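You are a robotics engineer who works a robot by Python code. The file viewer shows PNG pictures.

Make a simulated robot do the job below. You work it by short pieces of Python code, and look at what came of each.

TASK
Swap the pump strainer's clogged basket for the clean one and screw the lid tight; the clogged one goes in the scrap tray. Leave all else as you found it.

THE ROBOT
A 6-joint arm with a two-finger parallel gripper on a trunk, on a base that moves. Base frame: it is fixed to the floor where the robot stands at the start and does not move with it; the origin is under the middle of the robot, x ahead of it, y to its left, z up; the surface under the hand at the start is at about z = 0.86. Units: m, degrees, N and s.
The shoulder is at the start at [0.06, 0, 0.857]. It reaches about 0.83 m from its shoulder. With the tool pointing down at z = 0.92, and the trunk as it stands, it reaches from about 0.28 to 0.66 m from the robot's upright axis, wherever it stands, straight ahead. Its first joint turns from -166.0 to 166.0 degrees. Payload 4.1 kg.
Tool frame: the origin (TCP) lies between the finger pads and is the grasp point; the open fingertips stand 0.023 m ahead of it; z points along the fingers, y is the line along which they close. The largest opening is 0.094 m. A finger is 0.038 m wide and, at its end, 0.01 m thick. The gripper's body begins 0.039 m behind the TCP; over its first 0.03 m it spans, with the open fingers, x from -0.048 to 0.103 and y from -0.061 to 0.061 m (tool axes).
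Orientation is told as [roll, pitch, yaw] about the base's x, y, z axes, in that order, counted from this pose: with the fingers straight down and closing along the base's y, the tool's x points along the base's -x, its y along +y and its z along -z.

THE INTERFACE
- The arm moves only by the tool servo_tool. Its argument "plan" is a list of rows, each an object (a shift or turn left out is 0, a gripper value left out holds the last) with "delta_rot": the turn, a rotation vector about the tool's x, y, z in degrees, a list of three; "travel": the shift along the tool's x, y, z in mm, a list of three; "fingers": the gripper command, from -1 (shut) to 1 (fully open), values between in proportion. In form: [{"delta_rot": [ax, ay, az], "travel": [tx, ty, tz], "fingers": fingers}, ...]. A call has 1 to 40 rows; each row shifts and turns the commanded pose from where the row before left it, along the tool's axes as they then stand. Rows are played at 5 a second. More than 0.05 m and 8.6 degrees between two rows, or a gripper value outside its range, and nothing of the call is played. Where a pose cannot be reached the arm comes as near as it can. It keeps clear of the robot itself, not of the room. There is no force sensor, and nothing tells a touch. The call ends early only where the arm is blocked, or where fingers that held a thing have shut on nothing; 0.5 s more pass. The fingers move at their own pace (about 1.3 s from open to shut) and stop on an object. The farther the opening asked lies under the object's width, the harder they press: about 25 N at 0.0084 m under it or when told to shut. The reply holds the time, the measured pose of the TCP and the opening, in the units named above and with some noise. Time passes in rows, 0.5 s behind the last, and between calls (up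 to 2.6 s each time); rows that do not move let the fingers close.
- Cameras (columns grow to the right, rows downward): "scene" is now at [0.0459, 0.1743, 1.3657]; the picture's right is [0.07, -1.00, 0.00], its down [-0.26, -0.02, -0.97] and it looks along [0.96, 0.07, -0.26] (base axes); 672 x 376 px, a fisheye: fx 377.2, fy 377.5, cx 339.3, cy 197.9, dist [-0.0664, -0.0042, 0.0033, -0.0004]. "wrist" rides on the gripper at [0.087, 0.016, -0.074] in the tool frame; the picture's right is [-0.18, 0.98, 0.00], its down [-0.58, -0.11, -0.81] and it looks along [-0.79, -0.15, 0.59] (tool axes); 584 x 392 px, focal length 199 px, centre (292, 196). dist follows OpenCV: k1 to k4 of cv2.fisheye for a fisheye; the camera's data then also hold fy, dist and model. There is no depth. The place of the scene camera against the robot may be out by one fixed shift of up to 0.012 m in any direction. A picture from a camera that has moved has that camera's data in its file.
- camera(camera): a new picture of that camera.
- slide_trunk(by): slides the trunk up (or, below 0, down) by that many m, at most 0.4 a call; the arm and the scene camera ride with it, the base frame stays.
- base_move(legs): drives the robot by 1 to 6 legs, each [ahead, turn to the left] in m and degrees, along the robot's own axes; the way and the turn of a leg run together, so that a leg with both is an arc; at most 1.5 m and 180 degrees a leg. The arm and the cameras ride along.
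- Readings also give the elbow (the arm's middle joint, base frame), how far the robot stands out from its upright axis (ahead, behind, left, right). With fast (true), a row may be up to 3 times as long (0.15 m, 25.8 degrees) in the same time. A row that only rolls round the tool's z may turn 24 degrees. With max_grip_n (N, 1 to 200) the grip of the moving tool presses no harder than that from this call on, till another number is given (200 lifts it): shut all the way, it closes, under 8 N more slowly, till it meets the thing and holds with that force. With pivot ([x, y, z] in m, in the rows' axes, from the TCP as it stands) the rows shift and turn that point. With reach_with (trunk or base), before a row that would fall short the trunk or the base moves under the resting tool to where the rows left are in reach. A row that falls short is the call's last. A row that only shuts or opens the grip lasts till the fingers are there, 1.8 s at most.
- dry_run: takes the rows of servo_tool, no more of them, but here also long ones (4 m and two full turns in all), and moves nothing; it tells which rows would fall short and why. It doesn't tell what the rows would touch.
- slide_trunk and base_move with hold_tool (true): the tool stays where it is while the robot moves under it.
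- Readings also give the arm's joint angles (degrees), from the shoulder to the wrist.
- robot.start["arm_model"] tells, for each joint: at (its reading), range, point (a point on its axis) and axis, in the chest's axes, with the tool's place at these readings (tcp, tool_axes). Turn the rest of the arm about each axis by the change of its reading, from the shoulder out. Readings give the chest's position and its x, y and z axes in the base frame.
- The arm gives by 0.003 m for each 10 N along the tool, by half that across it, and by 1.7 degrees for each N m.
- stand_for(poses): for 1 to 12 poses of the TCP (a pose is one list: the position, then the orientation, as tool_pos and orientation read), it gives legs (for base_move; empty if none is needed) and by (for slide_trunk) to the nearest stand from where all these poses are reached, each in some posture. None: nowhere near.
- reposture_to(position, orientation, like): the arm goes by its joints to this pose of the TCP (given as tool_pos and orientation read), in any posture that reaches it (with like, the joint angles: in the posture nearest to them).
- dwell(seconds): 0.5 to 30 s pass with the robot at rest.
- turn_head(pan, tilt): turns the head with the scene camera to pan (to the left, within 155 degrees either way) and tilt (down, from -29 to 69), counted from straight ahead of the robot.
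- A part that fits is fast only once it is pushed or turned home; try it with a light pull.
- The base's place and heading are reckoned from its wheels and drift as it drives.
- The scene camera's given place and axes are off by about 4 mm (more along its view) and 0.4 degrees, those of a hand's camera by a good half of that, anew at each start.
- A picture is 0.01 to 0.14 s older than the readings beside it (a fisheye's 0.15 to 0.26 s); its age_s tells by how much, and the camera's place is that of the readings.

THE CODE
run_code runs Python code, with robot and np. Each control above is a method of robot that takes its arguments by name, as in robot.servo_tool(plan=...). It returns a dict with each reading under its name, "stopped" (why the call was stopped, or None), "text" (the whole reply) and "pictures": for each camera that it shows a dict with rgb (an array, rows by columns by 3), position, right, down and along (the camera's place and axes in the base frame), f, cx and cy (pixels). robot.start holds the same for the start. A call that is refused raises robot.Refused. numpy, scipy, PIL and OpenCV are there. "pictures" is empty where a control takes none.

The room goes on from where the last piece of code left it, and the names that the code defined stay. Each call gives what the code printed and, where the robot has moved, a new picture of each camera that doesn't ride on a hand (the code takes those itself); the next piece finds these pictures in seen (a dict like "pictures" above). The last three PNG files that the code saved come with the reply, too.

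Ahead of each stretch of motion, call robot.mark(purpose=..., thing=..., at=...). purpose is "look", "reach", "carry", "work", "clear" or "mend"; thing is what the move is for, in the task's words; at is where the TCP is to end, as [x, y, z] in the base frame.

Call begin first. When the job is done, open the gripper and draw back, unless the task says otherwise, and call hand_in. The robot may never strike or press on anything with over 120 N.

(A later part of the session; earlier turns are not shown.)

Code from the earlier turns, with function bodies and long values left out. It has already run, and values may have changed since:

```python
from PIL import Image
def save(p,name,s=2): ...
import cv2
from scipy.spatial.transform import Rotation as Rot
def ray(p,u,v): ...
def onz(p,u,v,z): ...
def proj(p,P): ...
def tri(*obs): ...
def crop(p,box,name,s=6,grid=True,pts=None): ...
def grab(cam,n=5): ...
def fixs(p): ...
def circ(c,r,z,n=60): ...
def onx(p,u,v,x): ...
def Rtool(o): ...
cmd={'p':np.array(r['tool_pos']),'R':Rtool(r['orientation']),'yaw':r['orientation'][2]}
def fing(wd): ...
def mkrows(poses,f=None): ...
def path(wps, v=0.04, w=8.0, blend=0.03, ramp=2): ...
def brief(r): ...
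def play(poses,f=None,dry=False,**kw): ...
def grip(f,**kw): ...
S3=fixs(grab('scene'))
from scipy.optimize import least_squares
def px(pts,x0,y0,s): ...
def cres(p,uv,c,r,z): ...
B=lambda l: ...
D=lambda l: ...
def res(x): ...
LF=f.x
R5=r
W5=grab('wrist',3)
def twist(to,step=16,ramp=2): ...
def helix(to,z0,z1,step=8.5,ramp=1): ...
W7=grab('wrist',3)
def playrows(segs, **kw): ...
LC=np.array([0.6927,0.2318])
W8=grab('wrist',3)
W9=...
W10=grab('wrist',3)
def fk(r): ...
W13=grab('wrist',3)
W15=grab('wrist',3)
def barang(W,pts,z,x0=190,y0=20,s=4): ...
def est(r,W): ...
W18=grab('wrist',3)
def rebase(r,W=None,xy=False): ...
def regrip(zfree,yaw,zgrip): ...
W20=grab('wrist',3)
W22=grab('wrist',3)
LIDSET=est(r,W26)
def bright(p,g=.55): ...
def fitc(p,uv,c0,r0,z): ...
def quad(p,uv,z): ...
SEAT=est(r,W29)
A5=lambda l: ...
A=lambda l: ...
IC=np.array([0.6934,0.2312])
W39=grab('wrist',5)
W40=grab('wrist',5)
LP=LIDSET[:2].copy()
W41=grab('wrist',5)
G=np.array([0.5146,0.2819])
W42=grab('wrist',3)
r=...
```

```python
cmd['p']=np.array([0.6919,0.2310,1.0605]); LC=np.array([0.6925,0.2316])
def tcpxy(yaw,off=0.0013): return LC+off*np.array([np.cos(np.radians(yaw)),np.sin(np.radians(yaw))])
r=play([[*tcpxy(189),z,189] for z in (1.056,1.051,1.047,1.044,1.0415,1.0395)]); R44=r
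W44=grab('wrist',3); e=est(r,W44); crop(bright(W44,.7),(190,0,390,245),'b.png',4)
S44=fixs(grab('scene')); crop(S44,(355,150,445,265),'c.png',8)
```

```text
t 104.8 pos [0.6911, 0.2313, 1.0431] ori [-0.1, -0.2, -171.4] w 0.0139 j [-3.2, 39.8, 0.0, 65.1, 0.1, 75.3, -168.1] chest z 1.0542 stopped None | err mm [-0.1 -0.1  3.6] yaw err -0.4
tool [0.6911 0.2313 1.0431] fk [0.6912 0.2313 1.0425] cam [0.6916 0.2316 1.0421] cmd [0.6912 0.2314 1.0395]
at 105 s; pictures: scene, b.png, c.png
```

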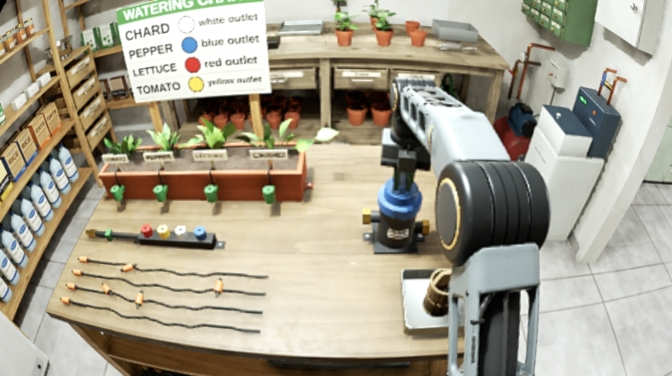

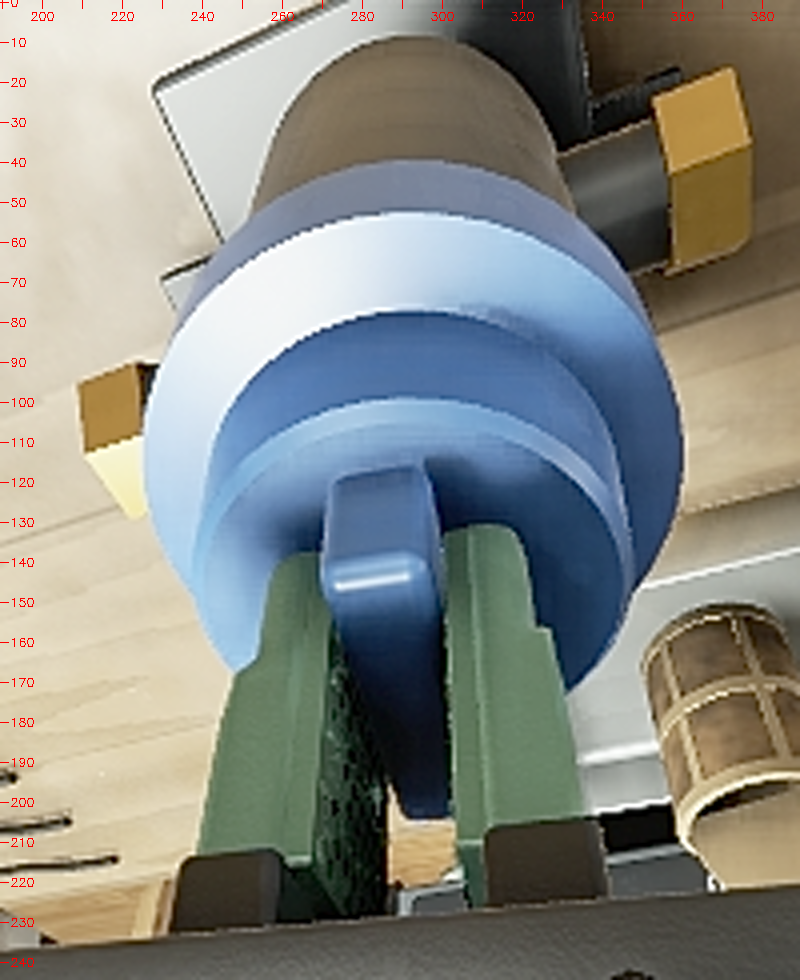

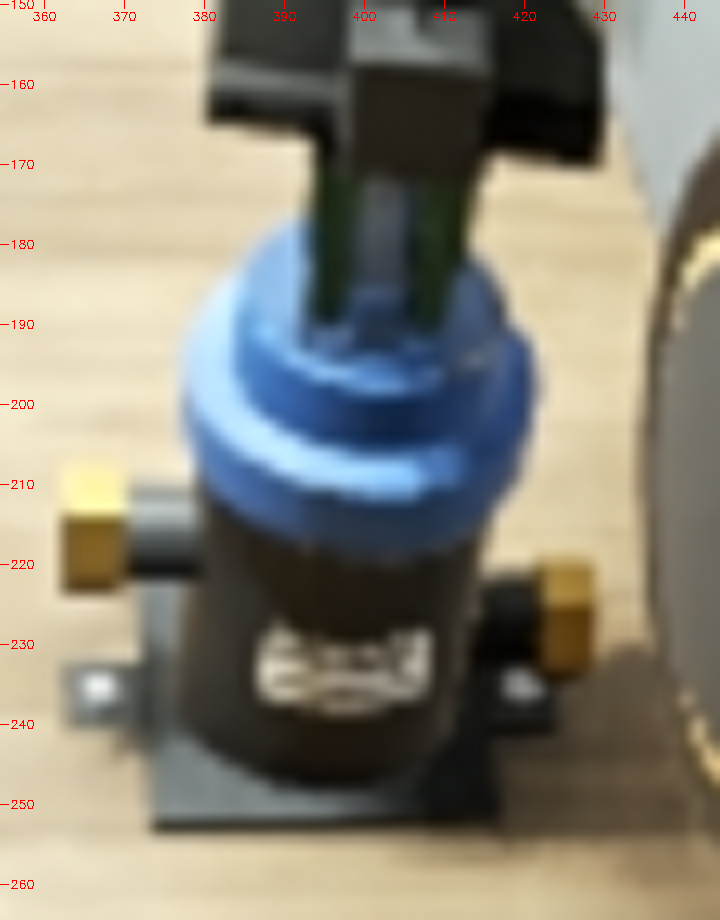

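```python
robot.mark(purpose='work',thing="pump strainer's lid",at=[*LC,1.0305])
def helix2(to,z0,z1,off):
    P=helix(to,z0,z1,step=8.55,ramp=0)
    for q in P: q[:2]=tcpxy(q[3],off)
    return P
P=helix2(-149,1.0397,1.0368,.0012); print(len(P))
r=play(P); R45=r
W45=grab('wrist',3); e=est(r,W45); crop(bright(W45,.7),(190,0,390,245),'b.png',4)
S45=fixs(grab('scene')); crop(S45,(355,150,445,265),'c.png',8)
```

```text
40
t 113.3 pos [0.692, 0.2312, 1.0393] ori [-0.1, -0.2, -148.8] w 0.0138 j [-3.1, 40.0, 0.0, 65.3, 0.0, 74.9, 169.3] chest z 1.0534 stopped None | err mm [0.5 0.2 2.5] yaw err 0.2
tool [0.692  0.2312 1.0393] fk [0.6914 0.2313 1.0388] cam [0.6913 0.2317 1.0393] cmd [0.6915 0.231  1.0368]
at 113 s; pictures: scene, b.png, c.png
```

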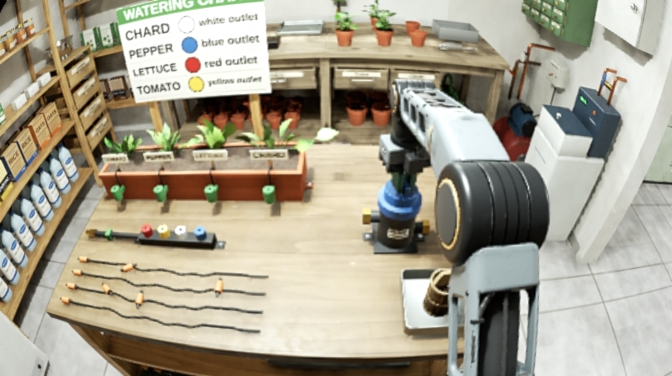

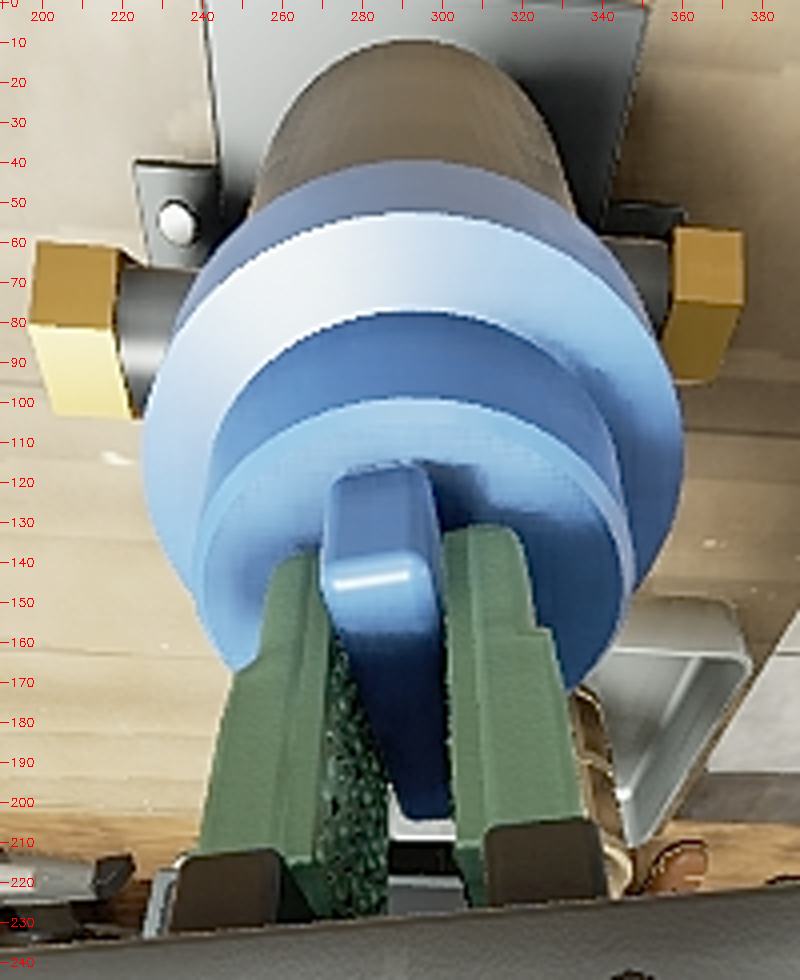

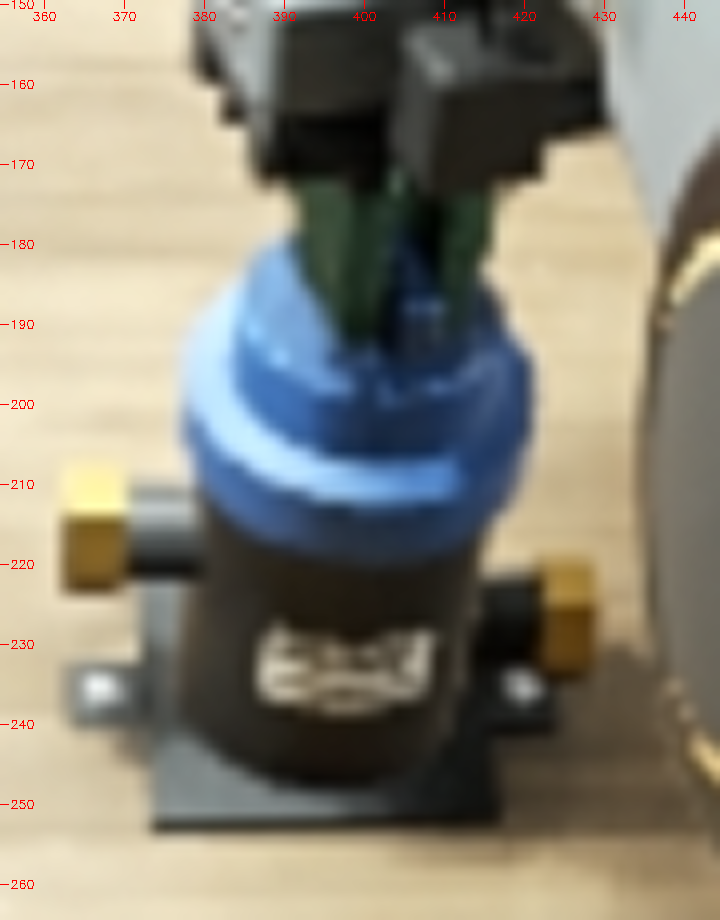

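```python
zl=1.039; turned=338
for k in range(3):
    r,ok=regrip(zl+.001,31,zl)
    if not ok: print('bad grip'); break
    r=playrows([([[*LC,zl-.0015,25]],None),(lambda:twist(-149,20,1),None)])
    W=grab('wrist',3); e=est(r,W); zl-=.002; turned+=180
    if r['stopped'] or abs(r['orientation'][2]+149)>1 or r['gripper_width']>.0148 or abs(e[2]-zl)>.0016: print('check'); break
print(turned,zl); R46=r; W46=grab('wrist',3); crop(bright(W46,.7),(190,0,390,245),'b.png',4)
S46=fixs(grab('scene')); crop(S46,(355,150,445,265),'c.png',8)
```

```text
11 rows: t 115.9 pos [0.693, 0.2326, 1.0403] ori [0.1, -0.2, 31.1] w 0.0723 j [-3.1, 40.1, 0.0, 65.1, 0.2, 74.6, -10.7] chest z 1.0536 stopped None | err mm [0.5 1.  0.3] yaw err 0.1
tool [0.693  0.2326 1.0403] fk [0.6939 0.2324 1.0387] cam [0.6948 0.2326 1.0393] cmd [0.6925 0.2316 1.04  ]
2 rows: t 117.4 pos [0.6932, 0.2325, 1.0398] ori [0.1, -0.2, 30.8] w 0.0134 j [-3.1, 40.1, 0.0, 65.1, 0.1, 74.6, -10.3] chest z 1.0536 stopped None | err mm [0.7 0.9 0.8] yaw err -0.2
11 rows: t 120.0 pos [0.6898, 0.2305, 1.0366] ori [-0.1, -0.3, -149.2] w 0.0134 j [-3.2, 40.0, 0.0, 65.7, -0.1, 74.5, 169.7] chest z 1.0527 stopped None | err mm [-2.7 -1.1 -0.9] yaw err -0.2
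tool [0.6898 0.2305 1.0366] fk [0.6906 0.231  1.0358] cam [0.6925 0.231  1.0367] cmd [0.6925 0.2316 1.0375]
11 rows: t 123.6 pos [0.6924, 0.2334, 1.0384] ori [0.2, -0.1, 31.1] w 0.0717 j [-3.2, 40.1, 0.0, 65.4, 0.2, 74.4, -10.5] chest z 1.0534 stopped None | err mm [-0.1  1.8  0.4] yaw err 0.1
tool [0.6924 0.2334 1.0384] fk [0.6933 0.2332 1.0367] cam [0.6927 0.2338 1.0368] cmd [0.6925 0.2316 1.038 ]
2 rows: t 125.3 pos [0.6932, 0.2323, 1.0372] ori [0.0, -0.1, 30.8] w 0.0135 j [-3.2, 40.1, 0.0, 65.3, 0.0, 74.4, -10.2] chest z 1.0534 stopped None | err mm [0.7 0.7 0.2] yaw err -0.2
11 rows: t 127.9 pos [0.6914, 0.2312, 1.0364] ori [0.0, -0.2, -149.1] w 0.0135 j [-3.1, 40.1, 0.0, 65.8, 0.0, 74.4, 169.7] chest z 1.0535 stopped None | err mm [-1.1 -0.4  0.9] yaw err -0.1
tool [0.6914 0.2312 1.0364] fk [0.6902 0.2305 1.035 ] cam [0.6907 0.2319 1.034 ] cmd [0.6925 0.2316 1.0355]
11 rows: t 131.4 pos [0.6935, 0.2342, 1.0365] ori [-0.1, 0.0, 31.1] w 0.0715 j [-3.2, 40.4, 0.0, 65.1, -0.1, 74.5, -10.5] chest z 1.0533 stopped None | err mm [1.  2.6 0.5] yaw err 0.1
tool [0.6935 0.2342 1.0365] fk [0.6939 0.233  1.0354] cam [0.6953 0.2322 1.0365] cmd [0.6925 0.2316 1.036 ]
2 rows: t 132.5 pos [0.6947, 0.232, 1.0342] ori [0.0, 0.0, 30.9] w 0.0136 j [-3.2, 40.5, 0.0, 65.1, -0.2, 74.4, -10.2] chest z 1.0533 stopped None | err mm [ 2.2  0.4 -0.8] yaw err -0.1
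11 rows: t 135.1 pos [0.6903, 0.2314, 1.0331] ori [-0.2, -0.2, -148.9] w 0.0135 j [-3.1, 40.0, 0.0, 66.4, 0.1, 73.8, 169.3] chest z 1.0541 stopped None | err mm [-2.2 -0.2 -0.4] yaw err 0.1
tool [0.6903 0.2314 1.0331] fk [0.6903 0.2312 1.0332] cam [0.6906 0.23   1.0331] cmd [0.6925 0.2316 1.0335]
878 1.033
at 135 s; pictures: scene, b.png, c.png
```

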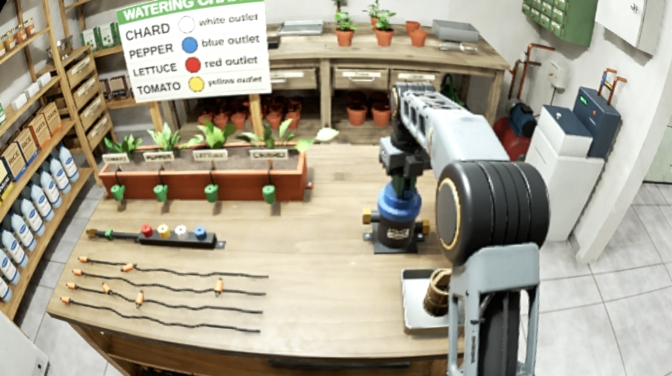

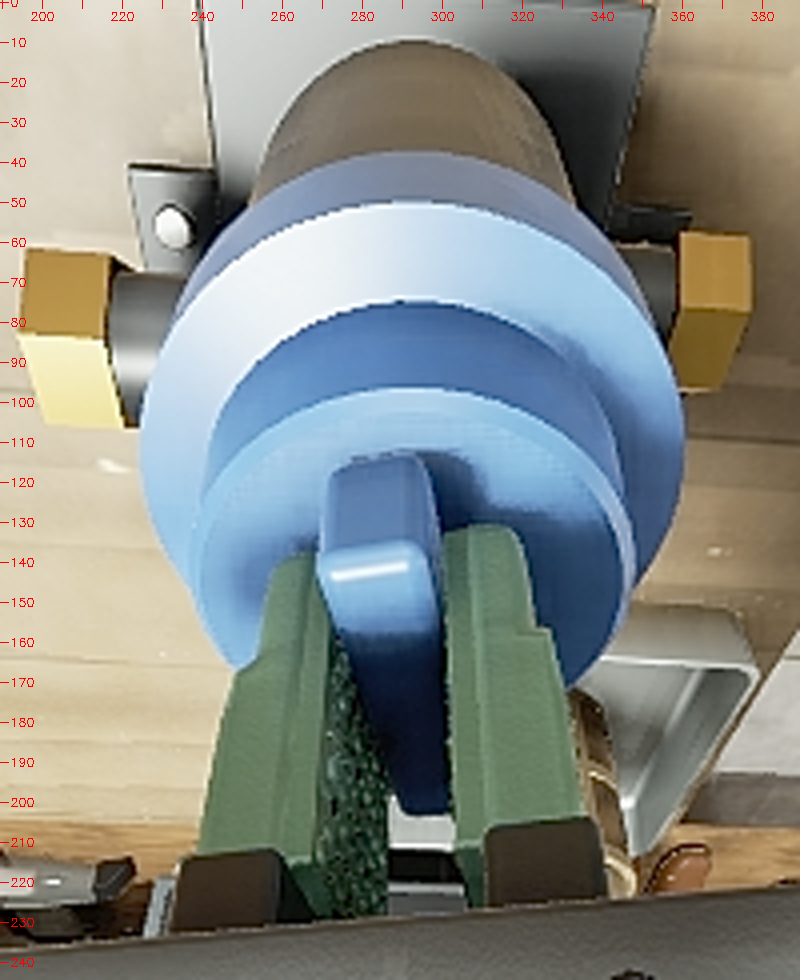

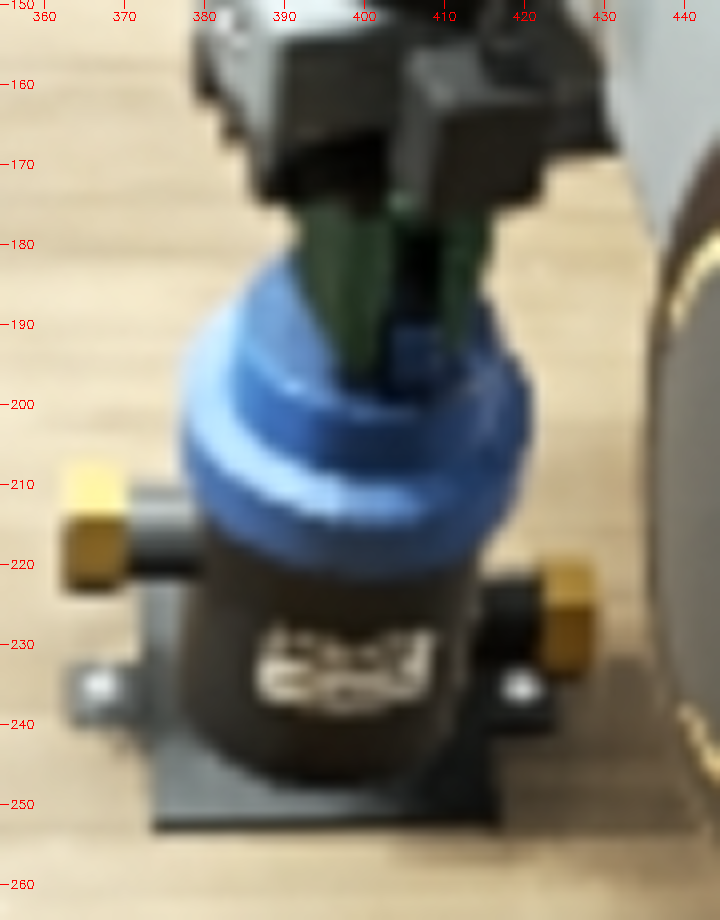

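```python
def regrip(zfree,yaw,zgrip):
    r=playrows([([[*LC,zfree,cmd['yaw']]],fing(.072)),('grip',fing(.072)),(lambda:twist(yaw,23,1),None)])
    if r['stopped']: return r,False
    rebase(r,xy=True)
    r=playrows([([[*LC,zgrip,yaw]],-1),('grip',-1)])
    return r,(not r['stopped'] and 0.011<r['gripper_width']<0.015)
r,ok=regrip(1.034,31,1.032)
if ok:
    r=playrows([([[*LC,1.0308,25]],None),(lambda:twist(-74,18,1),None)]); R47=r
    W47=grab('wrist',5); e=est(r,W47); crop(W47,(190,0,390,245),'a.png',4); crop(W5,(190,0,390,245),'b.png',4)
    est(R5,W5)
```

```text
11 rows: t 138.7 pos [0.6938, 0.2332, 1.0344] ori [0.0, -0.1, 31.1] w 0.0724 j [-3.2, 40.3, 0.0, 65.6, 0.1, 74.0, -10.5] chest z 1.0532 stopped None | err mm [1.3 1.6 0.4] yaw err 0.1
tool [0.6938 0.2332 1.0344] fk [0.6927 0.2327 1.0334] cam [0.6939 0.2335 1.0344] cmd [0.6925 0.2316 1.034 ]
2 rows: t 139.9 pos [0.6923, 0.2315, 1.0334] ori [0.0, -0.1, 30.9] w 0.014 j [-3.1, 40.1, 0.0, 66.1, 0.0, 73.7, -10.5] chest z 1.0532 stopped None | err mm [-0.2 -0.1  1.4] yaw err -0.1
8 rows: t 141.8 pos [0.6923, 0.2324, 1.0326] ori [0.0, -0.1, -74.4] w 0.0136 j [-3.1, 40.2, 0.0, 66.2, -0.1, 73.6, 94.8] chest z 1.0532 stopped None | err mm [-0.2  0.8  1.8] yaw err -0.4
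tool [0.6923 0.2324 1.0326] fk [0.6919 0.2308 1.031 ] cam [0.6919 0.2306 1.0321] cmd [0.6925 0.2316 1.0308]
tool [0.6933 0.232  1.0278] fk [0.6918 0.232  1.027 ] cam [0.6927 0.2317 1.0286] cmd [0.6925 0.2316 1.0308]
at 142 s; pictures: scene, a.png, b.png
```

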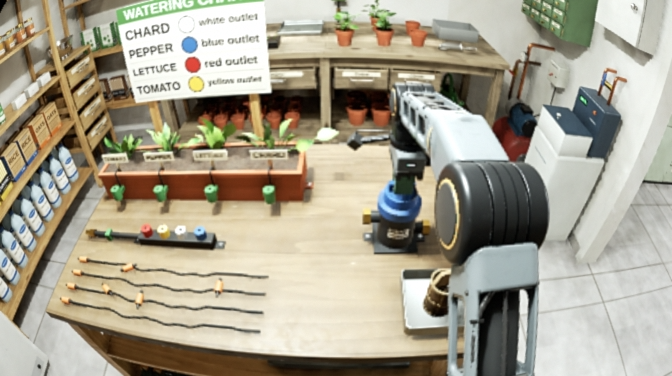

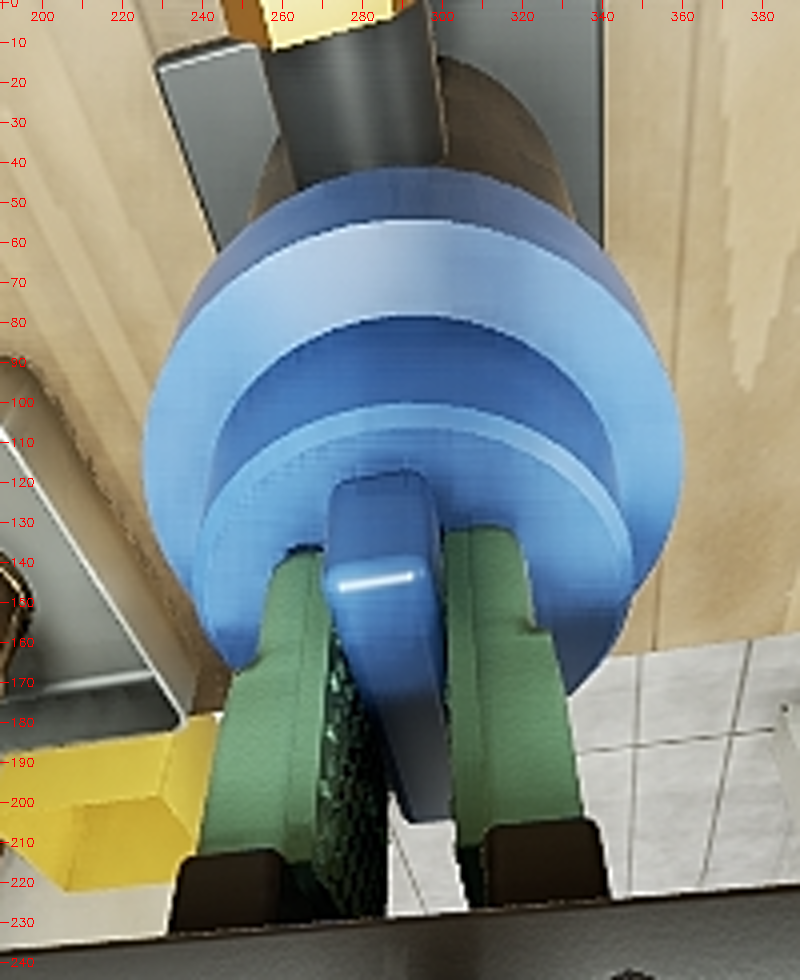

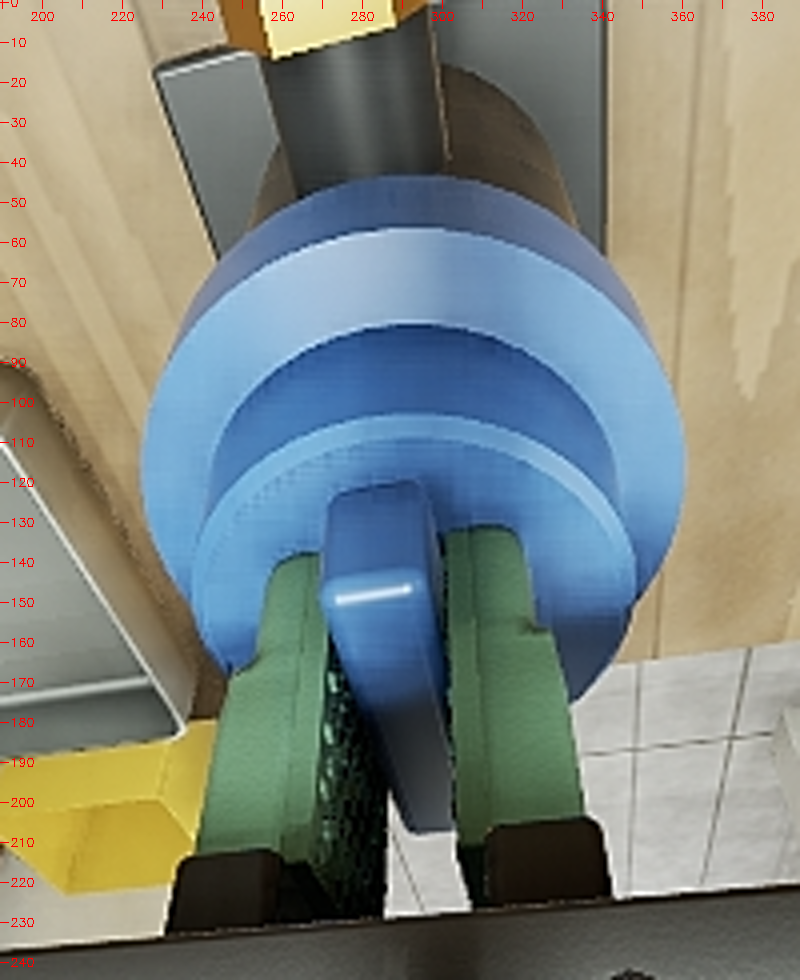

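```python
from scipy.ndimage import map_coordinates, gaussian_filter
def edgepts(W,c,r,z,angs,sr=3):
    img=W['rgb'].astype(float); out=[]
    for a in np.radians(angs):
        P=lambda a:[c[0]+r*np.cos(a),c[1]+r*np.sin(a),z]
        q=proj(W,[P(a),P(a+.01)]); t=q[1]-q[0]; t/=np.linalg.norm(t); n=np.array([t[1],-t[0]]); s=np.arange(-sr-1,sr+1.01,.1)
        prof=np.mean([[map_coordinates(img[...,k],[q[0,1]+s*n[1]+d*t[1],q[0,0]+s*n[0]+d*t[0]],order=1) for k in range(3)] for d in(-1.5,0,1.5)],0)
        g=np.linalg.norm(gaussian_filter(prof,(0,6),order=(0,1)),axis=0)[10:-10]; out.append(q[0]+n*s[10:-10][np.argmax(g)])
    return np.array(out)
def lidfit(W,yaw,dz0):
    x=np.array([*LF[:2],dz0]); a0=yaw+180
    for sr in (2.5,1.5):
        ob=[(LF[2],LF[4],a0+np.arange(-95,96,5)),(LF[2],LF[5],a0+np.arange(-30,31,5)),(LF[3],LF[6],a0+np.arange(-50,51,5)),(LF[3],LF[7],a0+np.arange(-50,51,5))]
        E=[(r_,z_,edgepts(W,x,r_,z_+x[2],an,sr)) for r_,z_,an in ob]
        f=least_squares(lambda x:np.concatenate([cres(W,uv,x[:2],r_,z_+x[2]-1) for r_,z_,uv in E]),x+[0,0,1],x_scale=.001,diff_step=1e-5,loss='soft_l1',f_scale=.3); x=f.x-[0,0,1]
    return x,np.median(np.abs(f.fun))
def relcam(Wa,Wb,polys):
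    ga,gb=[cv2.cvtColor(W['rgb'],cv2.COLOR_RGB2GRAY).astype(float) for W in(Wa,Wb)]
    X=[];UV=[]
    for poly,z in polys:
        m=np.zeros(ga.shape,np.uint8); cv2.fillPoly(m,[np.array(poly,np.int32)],1); v,u=np.nonzero(m); u,v=u[::2],v[::2]
        d=((u-Wa['cx'])/Wa['f'])[:,None]*Wa['right']+((v-Wa['cy'])/Wa['f'])[:,None]*Wa['down']+Wa['along']
        X.append(Wa['position']+d*((z-Wa['position'][2])/d[:,2])[:,None]); UV.append(np.c_[u,v])
    X=np.vstack(X);UV=np.vstack(UV); x=np.zeros(6)
    def cam(x):
        q=dict(Wb); Rm=Rot.from_rotvec(x[3:]*.003).as_matrix(); q['position']=Wb['position']+x[:3]*.001
        for k in('right','down','along'): q[k]=Rm@Wb[k]
        return q
    for sg in(2,1):
        a,b=[gaussian_filter(g,sg)-gaussian_filter(g,5) for g in(ga,gb)]; ref=a[UV[:,1],UV[:,0]]
        f=least_squares(lambda x:map_coordinates(b,proj(cam(x-10),X)[:,::-1].T,order=1,mode='nearest')-ref,x+10,diff_step=1e-3,loss='soft_l1',f_scale=2); x=f.x-10
    return cam(x),x
Image.fromarray(np.vstack([W5['rgb'],W47['rgb']])).save('a.png')
print(lidfit(W5,-74,0),lidfit(W47,-74,.0015))
polys=[([(365,5),(570,5),(570,60),(520,130),(365,168)],.8615),([(100,5),(222,5),(228,60),(215,85),(150,70)],.8615),([(345,172),(382,168),(385,215),(350,215)],0.0)]
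Wc,x=relcam(W5,W47,polys); print(x.round(2),Wc['position']-W5['position'],lidfit(Wc,-74,.0015))
for n,W,y,d in[(7,W7,189,263),(8,W8,9,263),(9,W9,121,375),(10,W10,190,445),(13,W13,10,445),(15,W15,190,625),(18,W18,190,805),(22,W22,190,985),(44,W44,189,1080),(45,W45,-149,742),(46,W46,-149,202)]:
    print(n,d,(d/90),(lidfit(W,y,d/90000)[0]*1000).round(2))
```

```text
(array([6.93830125e-01, 2.31133377e-01, 4.97274885e-04]), np.float64(0.14349167603273166)) (array([0.69268015, 0.2302448 , 0.00200561]), np.float64(0.11456353467879596))
[ 0.38  0.89 -0.33 -0.09 -0.9   1.71] [ 7.74178148e-05 -1.12135407e-04  2.96582582e-03] (array([0.69382659, 0.2311288 , 0.00162272]), np.float64(0.10706454412951855))
7 263 2.922222222222222 [692.08 230.52   3.25]
8 263 2.922222222222222 [692.46 231.24   3.97]
9 375 4.166666666666667 [691.68 231.3    4.33]
10 445 4.944444444444445 [692.22 230.92   4.79]
13 445 4.944444444444445 [693.12 231.89   5.18]
15 625 6.944444444444445 [692.19 231.47   6.94]
18 805 8.944444444444445 [691.16 230.61   9.45]
22 985 10.944444444444445 [690.79 232.3   10.01]
44 1080 12.0 [691.65 231.1   11.81]
45 742 8.244444444444444 [691.98 231.34   9.03]
46 202 2.2444444444444445 [692.03 230.16   2.26]
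at 142 s; pictures: a.png
```

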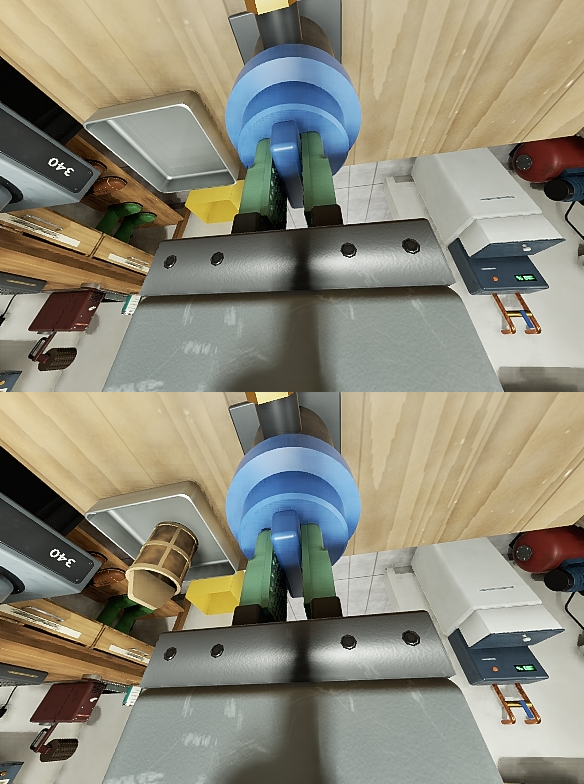

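```python
r=play(twist(-140,16,1))
if not r['stopped'] and abs(r['orientation'][2]+140)<1:
    y0=r['orientation'][2]+180
    r,ok=regrip(1.0315,y0,1.0298)
    if ok:
        r=play(twist(16,9,1))
        for i in range(10):
            lag=r['orientation'][2]-cmd['yaw']
            if r['stopped'] or lag>1.2 or r['gripper_width']>.0148: break
            r=play([[*cmd['p'],cmd['yaw']-3]])
R48=r; W48=grab('wrist',5); e=est(r,W48); crop(W48,(190,0,390,245),'a.png',4)
```

```text
t 143.3 pos [0.6929, 0.2319, 1.0305] ori [0.0, -0.1, -140.3] w 0.0136 j [-3.1, 40.3, 0.0, 66.2, 0.0, 73.7, 160.8] chest z 1.0532 stopped None | err mm [ 0.4  0.3 -0.3] yaw err -0.3
11 rows: t 146.8 pos [0.6929, 0.2317, 1.0306] ori [0.1, -0.1, 39.7] w 0.0723 j [-3.1, 40.0, 0.0, 66.6, 0.1, 73.3, -19.3] chest z 1.0532 stopped None | err mm [ 0.4  0.1 -0.9] yaw err 0.0
tool [0.6929 0.2317 1.0306] fk [0.6913 0.2312 1.0305] cam [0.6916 0.2301 1.0294] cmd [0.6925 0.2316 1.0315]
2 rows: t 148.7 pos [0.6919, 0.2324, 1.0315] ori [0.1, -0.1, 39.7] w 0.0134 j [-3.1, 40.3, 0.0, 66.1, 0.1, 73.5, -19.3] chest z 1.0532 stopped None | err mm [-0.6  0.8  1.7] yaw err 0.0
t 150.3 pos [0.6921, 0.2322, 1.0312] ori [0.0, -0.1, 16.3] w 0.0135 j [-3.1, 40.3, 0.0, 66.3, 0.1, 73.4, 4.2] chest z 1.0532 stopped None | err mm [-0.4  0.6  1.4] yaw err 0.3
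t 150.8 pos [0.6921, 0.2321, 1.0312] ori [0.1, -0.1, 13.7] w 0.0135 j [-3.1, 40.3, 0.0, 66.3, 0.1, 73.3, 6.7] chest z 1.0532 stopped None | err mm [-0.4  0.5  1.4] yaw err 0.7
t 151.3 pos [0.6921, 0.2321, 1.0312] ori [0.2, -0.2, 10.8] w 0.0135 j [-3.1, 40.3, 0.0, 66.3, 0.1, 73.3, 9.7] chest z 1.0532 stopped None | err mm [-0.4  0.5  1.4] yaw err 0.8
t 151.7 pos [0.6921, 0.2321, 1.0312] ori [0.1, -0.1, 8.0] w 0.0135 j [-3.1, 40.2, 0.0, 66.3, 0.0, 73.3, 12.5] chest z 1.0531 stopped None | err mm [-0.4  0.5  1.4] yaw err 1.0
t 152.2 pos [0.6923, 0.2322, 1.0312] ori [0.0, -0.2, 6.2] w 0.0147 j [-3.1, 40.2, 0.0, 66.3, 0.0, 73.3, 14.4] chest z 1.0532 stopped None | err mm [-0.2  0.6  1.4] yaw err 2.2
tool [0.6923 0.2322 1.0312] fk [0.6928 0.2313 1.0301] cam [0.6926 0.2317 1.0302] cmd [0.6925 0.2316 1.0298]
at 152 s; pictures: scene, a.png
```

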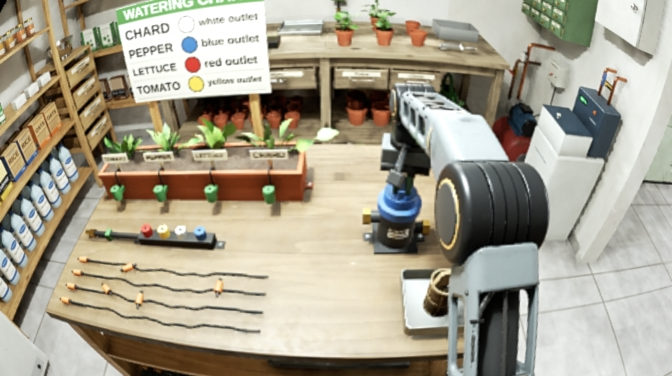

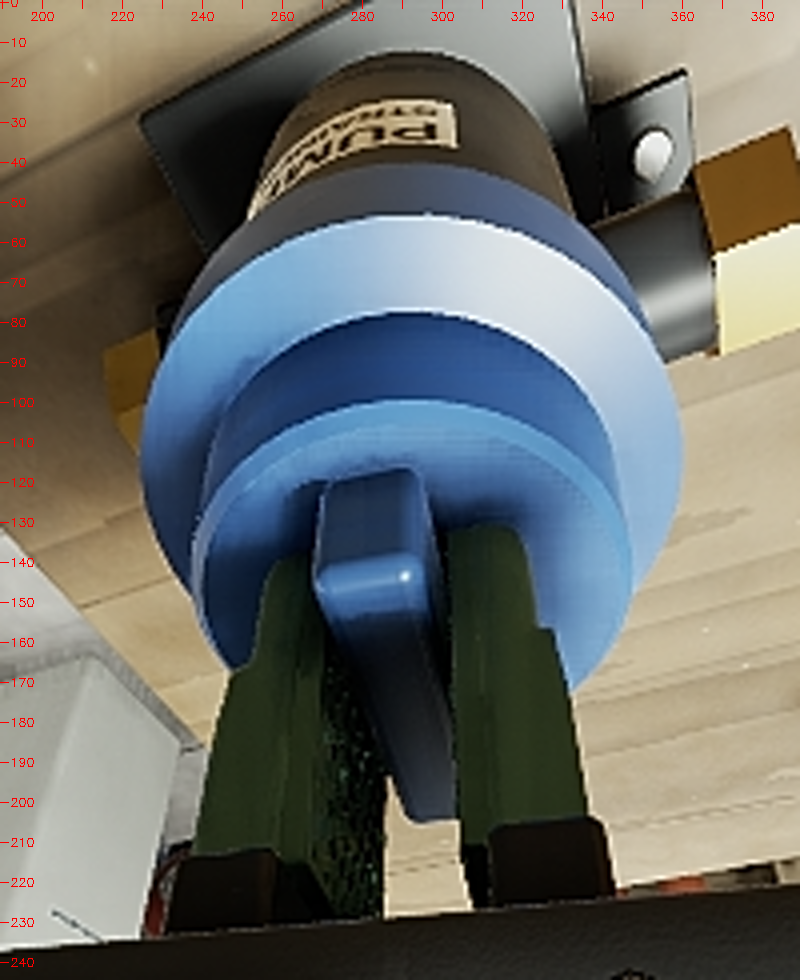

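```python
Image.fromarray(np.vstack([W13['rgb'],W48['rgb']])).save('a.png')
polys=[([(150,10),(212,5),(205,120),(215,170),(170,130)],.8615),([(415,5),(470,5),(470,140),(440,170),(350,205),(365,140)],.8615),([(222,3),(365,3),(360,40),(340,45),(320,12),(270,10),(240,55)],.8665)]
for Wr,y,d in((W8,9,263),(W13,10,444.5),(W20,10,804.5)):
    Wc,x=relcam(Wr,W48,polys); a=lidfit(Wr,y,d/90000)[0]; b=lidfit(Wc,6,0)[0]
    print(x.round(2),((b-a)*1000).round(2),'expected',round(-d/90,2))
print(barang(W48,[(372,580),(434,820)],1.027,190,0,4))
```

```text
[ 0.31 -1.03  1.23 -0.8   0.82  1.35] [-0.02  0.02 -2.68] expected -2.92
[ 0.49 -0.22  0.26 -1.04 -0.16  1.09] [-0.08  0.02 -4.88] expected -4.94
[ 0.61  0.22  0.21 -0.48 -0.66  1.66] [-0.18  0.07 -9.13] expected -8.94
(array([0.6945, 0.2314, 1.027 ]), np.float64(5.0))
at 152 s; pictures: a.png
```

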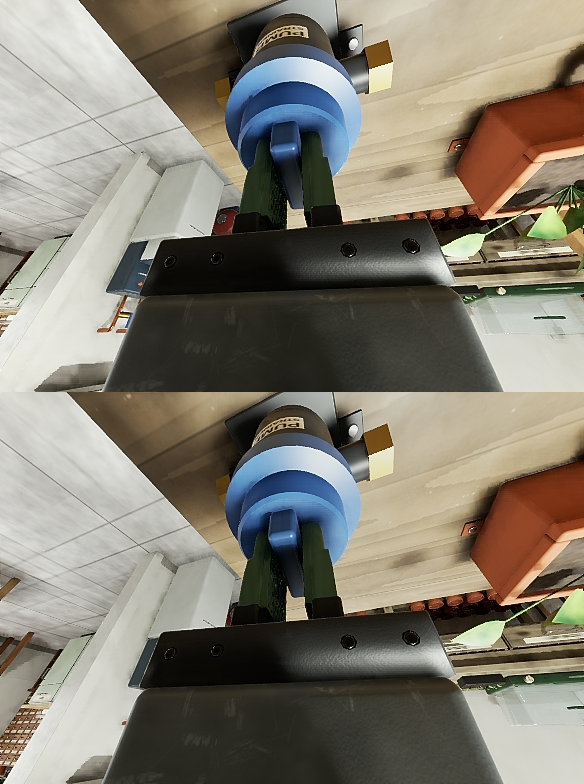

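```python
r=play([[*cmd['p'],cmd['yaw']-2.5]]); R49=r
W49=grab('wrist',5); crop(W49,(190,0,390,245),'a.png',4)
```

```text
t 152.6 pos [0.6934, 0.2313, 1.0295] ori [0.1, -0.1, 3.8] w 0.0164 j [-3.1, 40.3, 0.0, 66.3, 0.0, 73.3, 16.8] chest z 1.0532 stopped None | err mm [ 0.9 -0.3 -0.3] yaw err 2.3
at 153 s; pictures: scene, a.png
```

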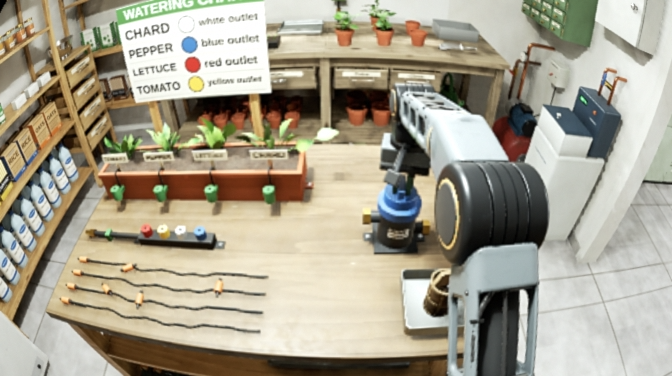

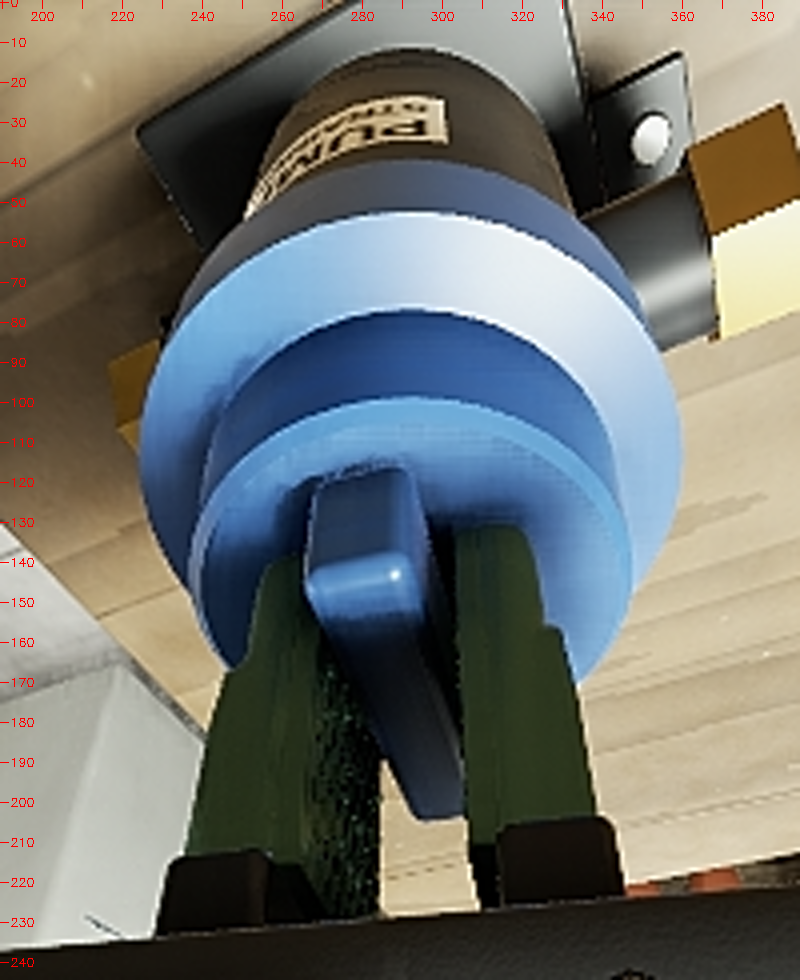

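```python
END=[0.50,0.19,1.16]
robot.mark(purpose='clear',thing="pump strainer's lid",at=END)
r=playrows([('grip',fing(.05)),(lambda:path([[*LC,1.12,3],[*END,12]],v=.035,blend=.05),1)])
W50=grab('wrist',3); save(W50,'w.png'); S50=grab('scene'); crop(S50,(30,120,510,376),'a.png',3); crop(S3,(30,120,510,376),'b.png',3)
```

```text
11 rows: t 155.9 pos [0.4994, 0.1902, 1.1632] ori [-0.1, 0.2, 11.7] w 0.0937 j [-7.6, -0.9, 0.0, 101.7, -0.1, 79.4, 13.3] chest z 1.0532 stopped None | err mm [-0.6  0.2  3.2] yaw err -0.3
at 156 s; pictures: scene, w.png, a.png, b.png
```

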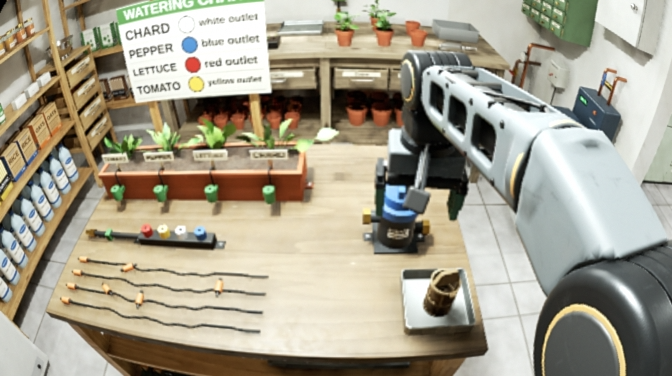

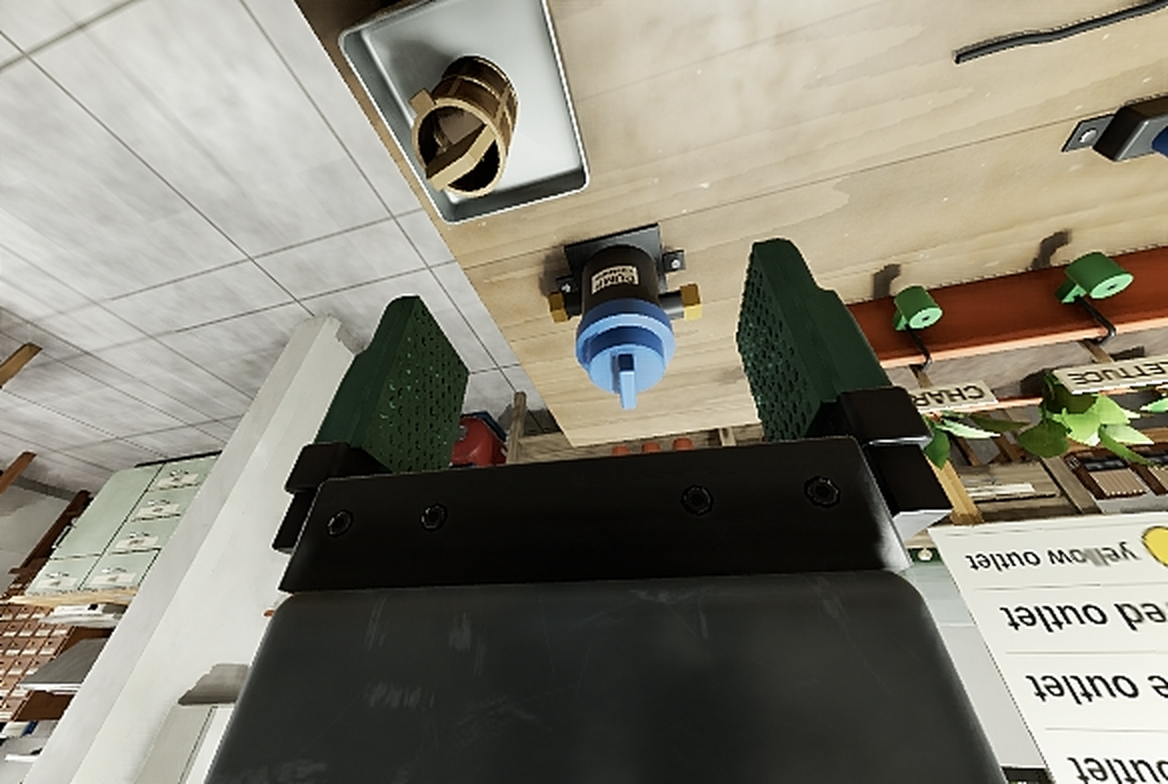

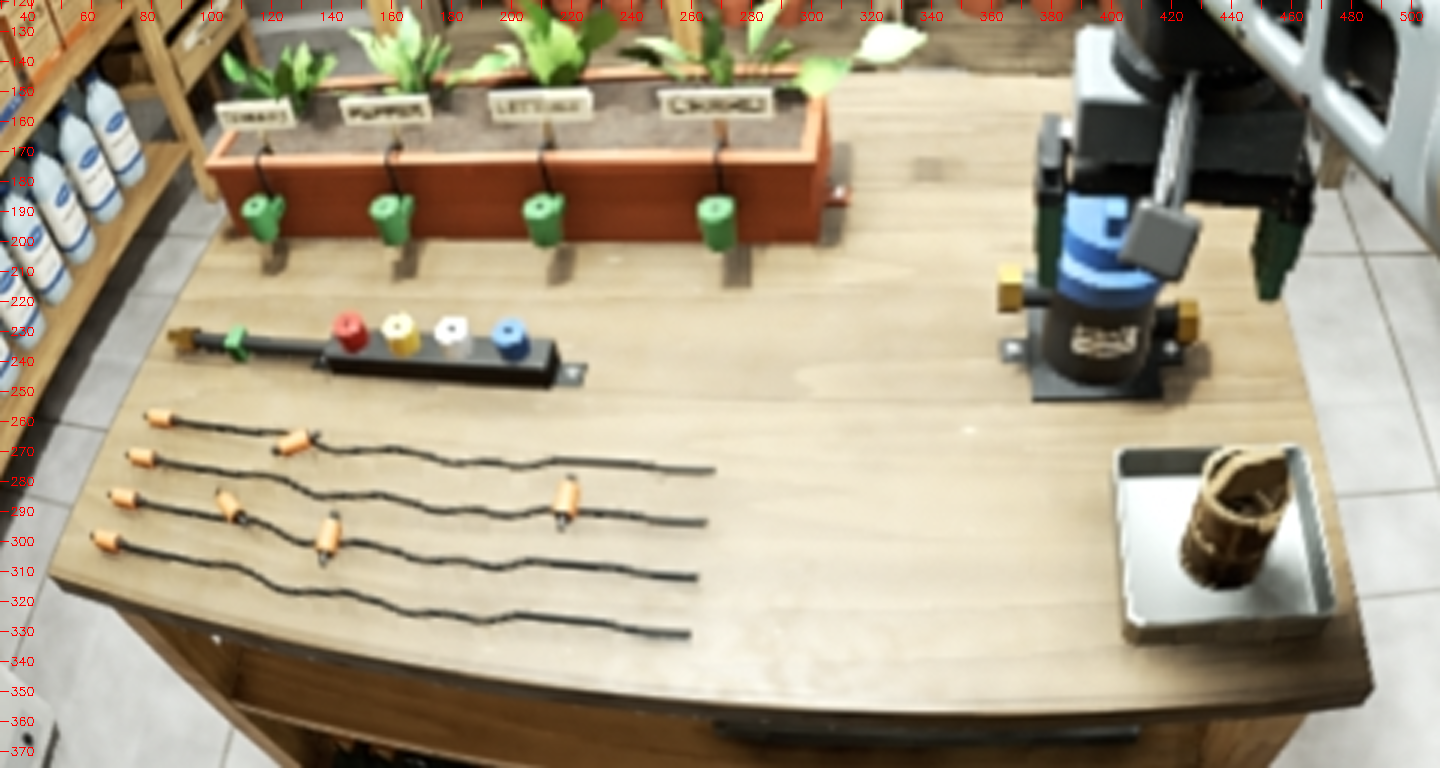

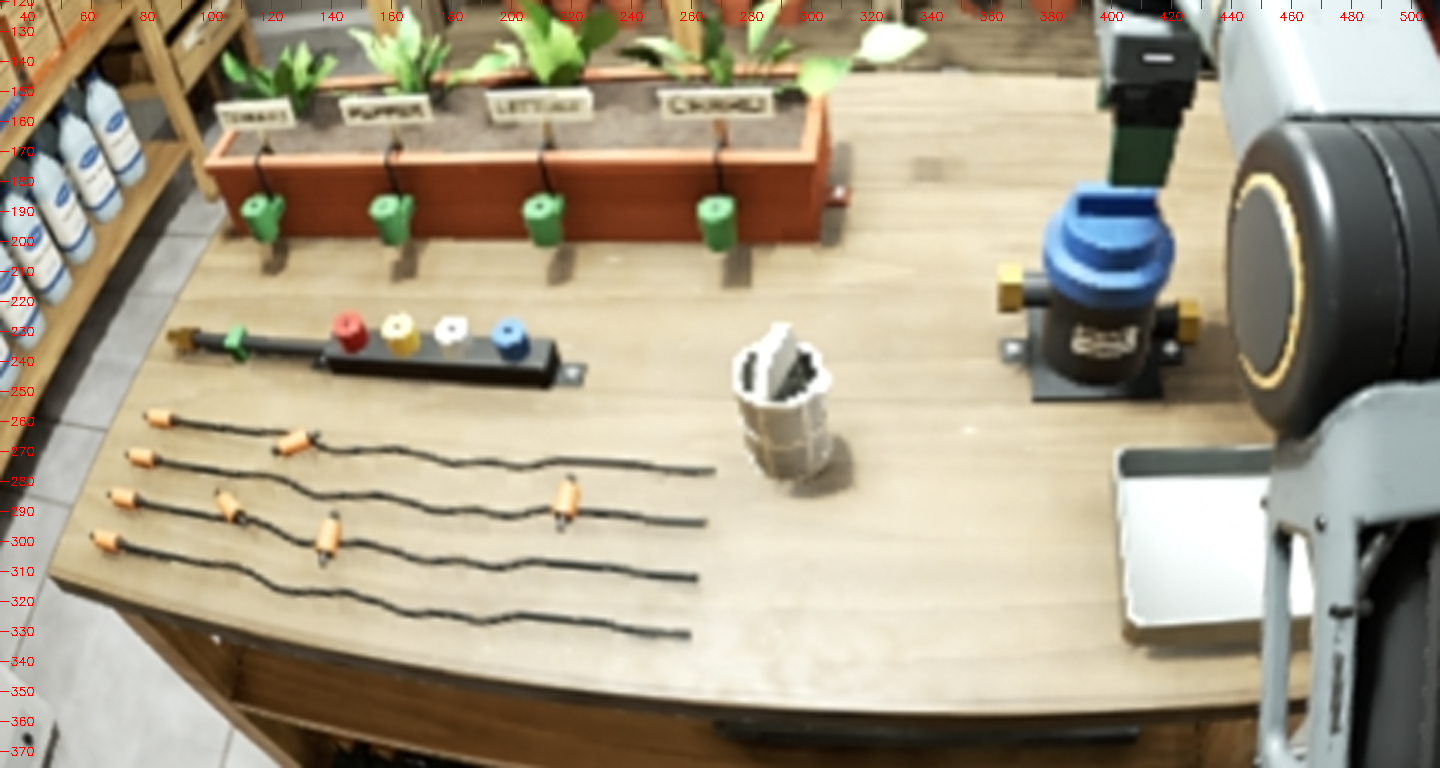

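Request:
hand_in()

```text
Handed in.
```

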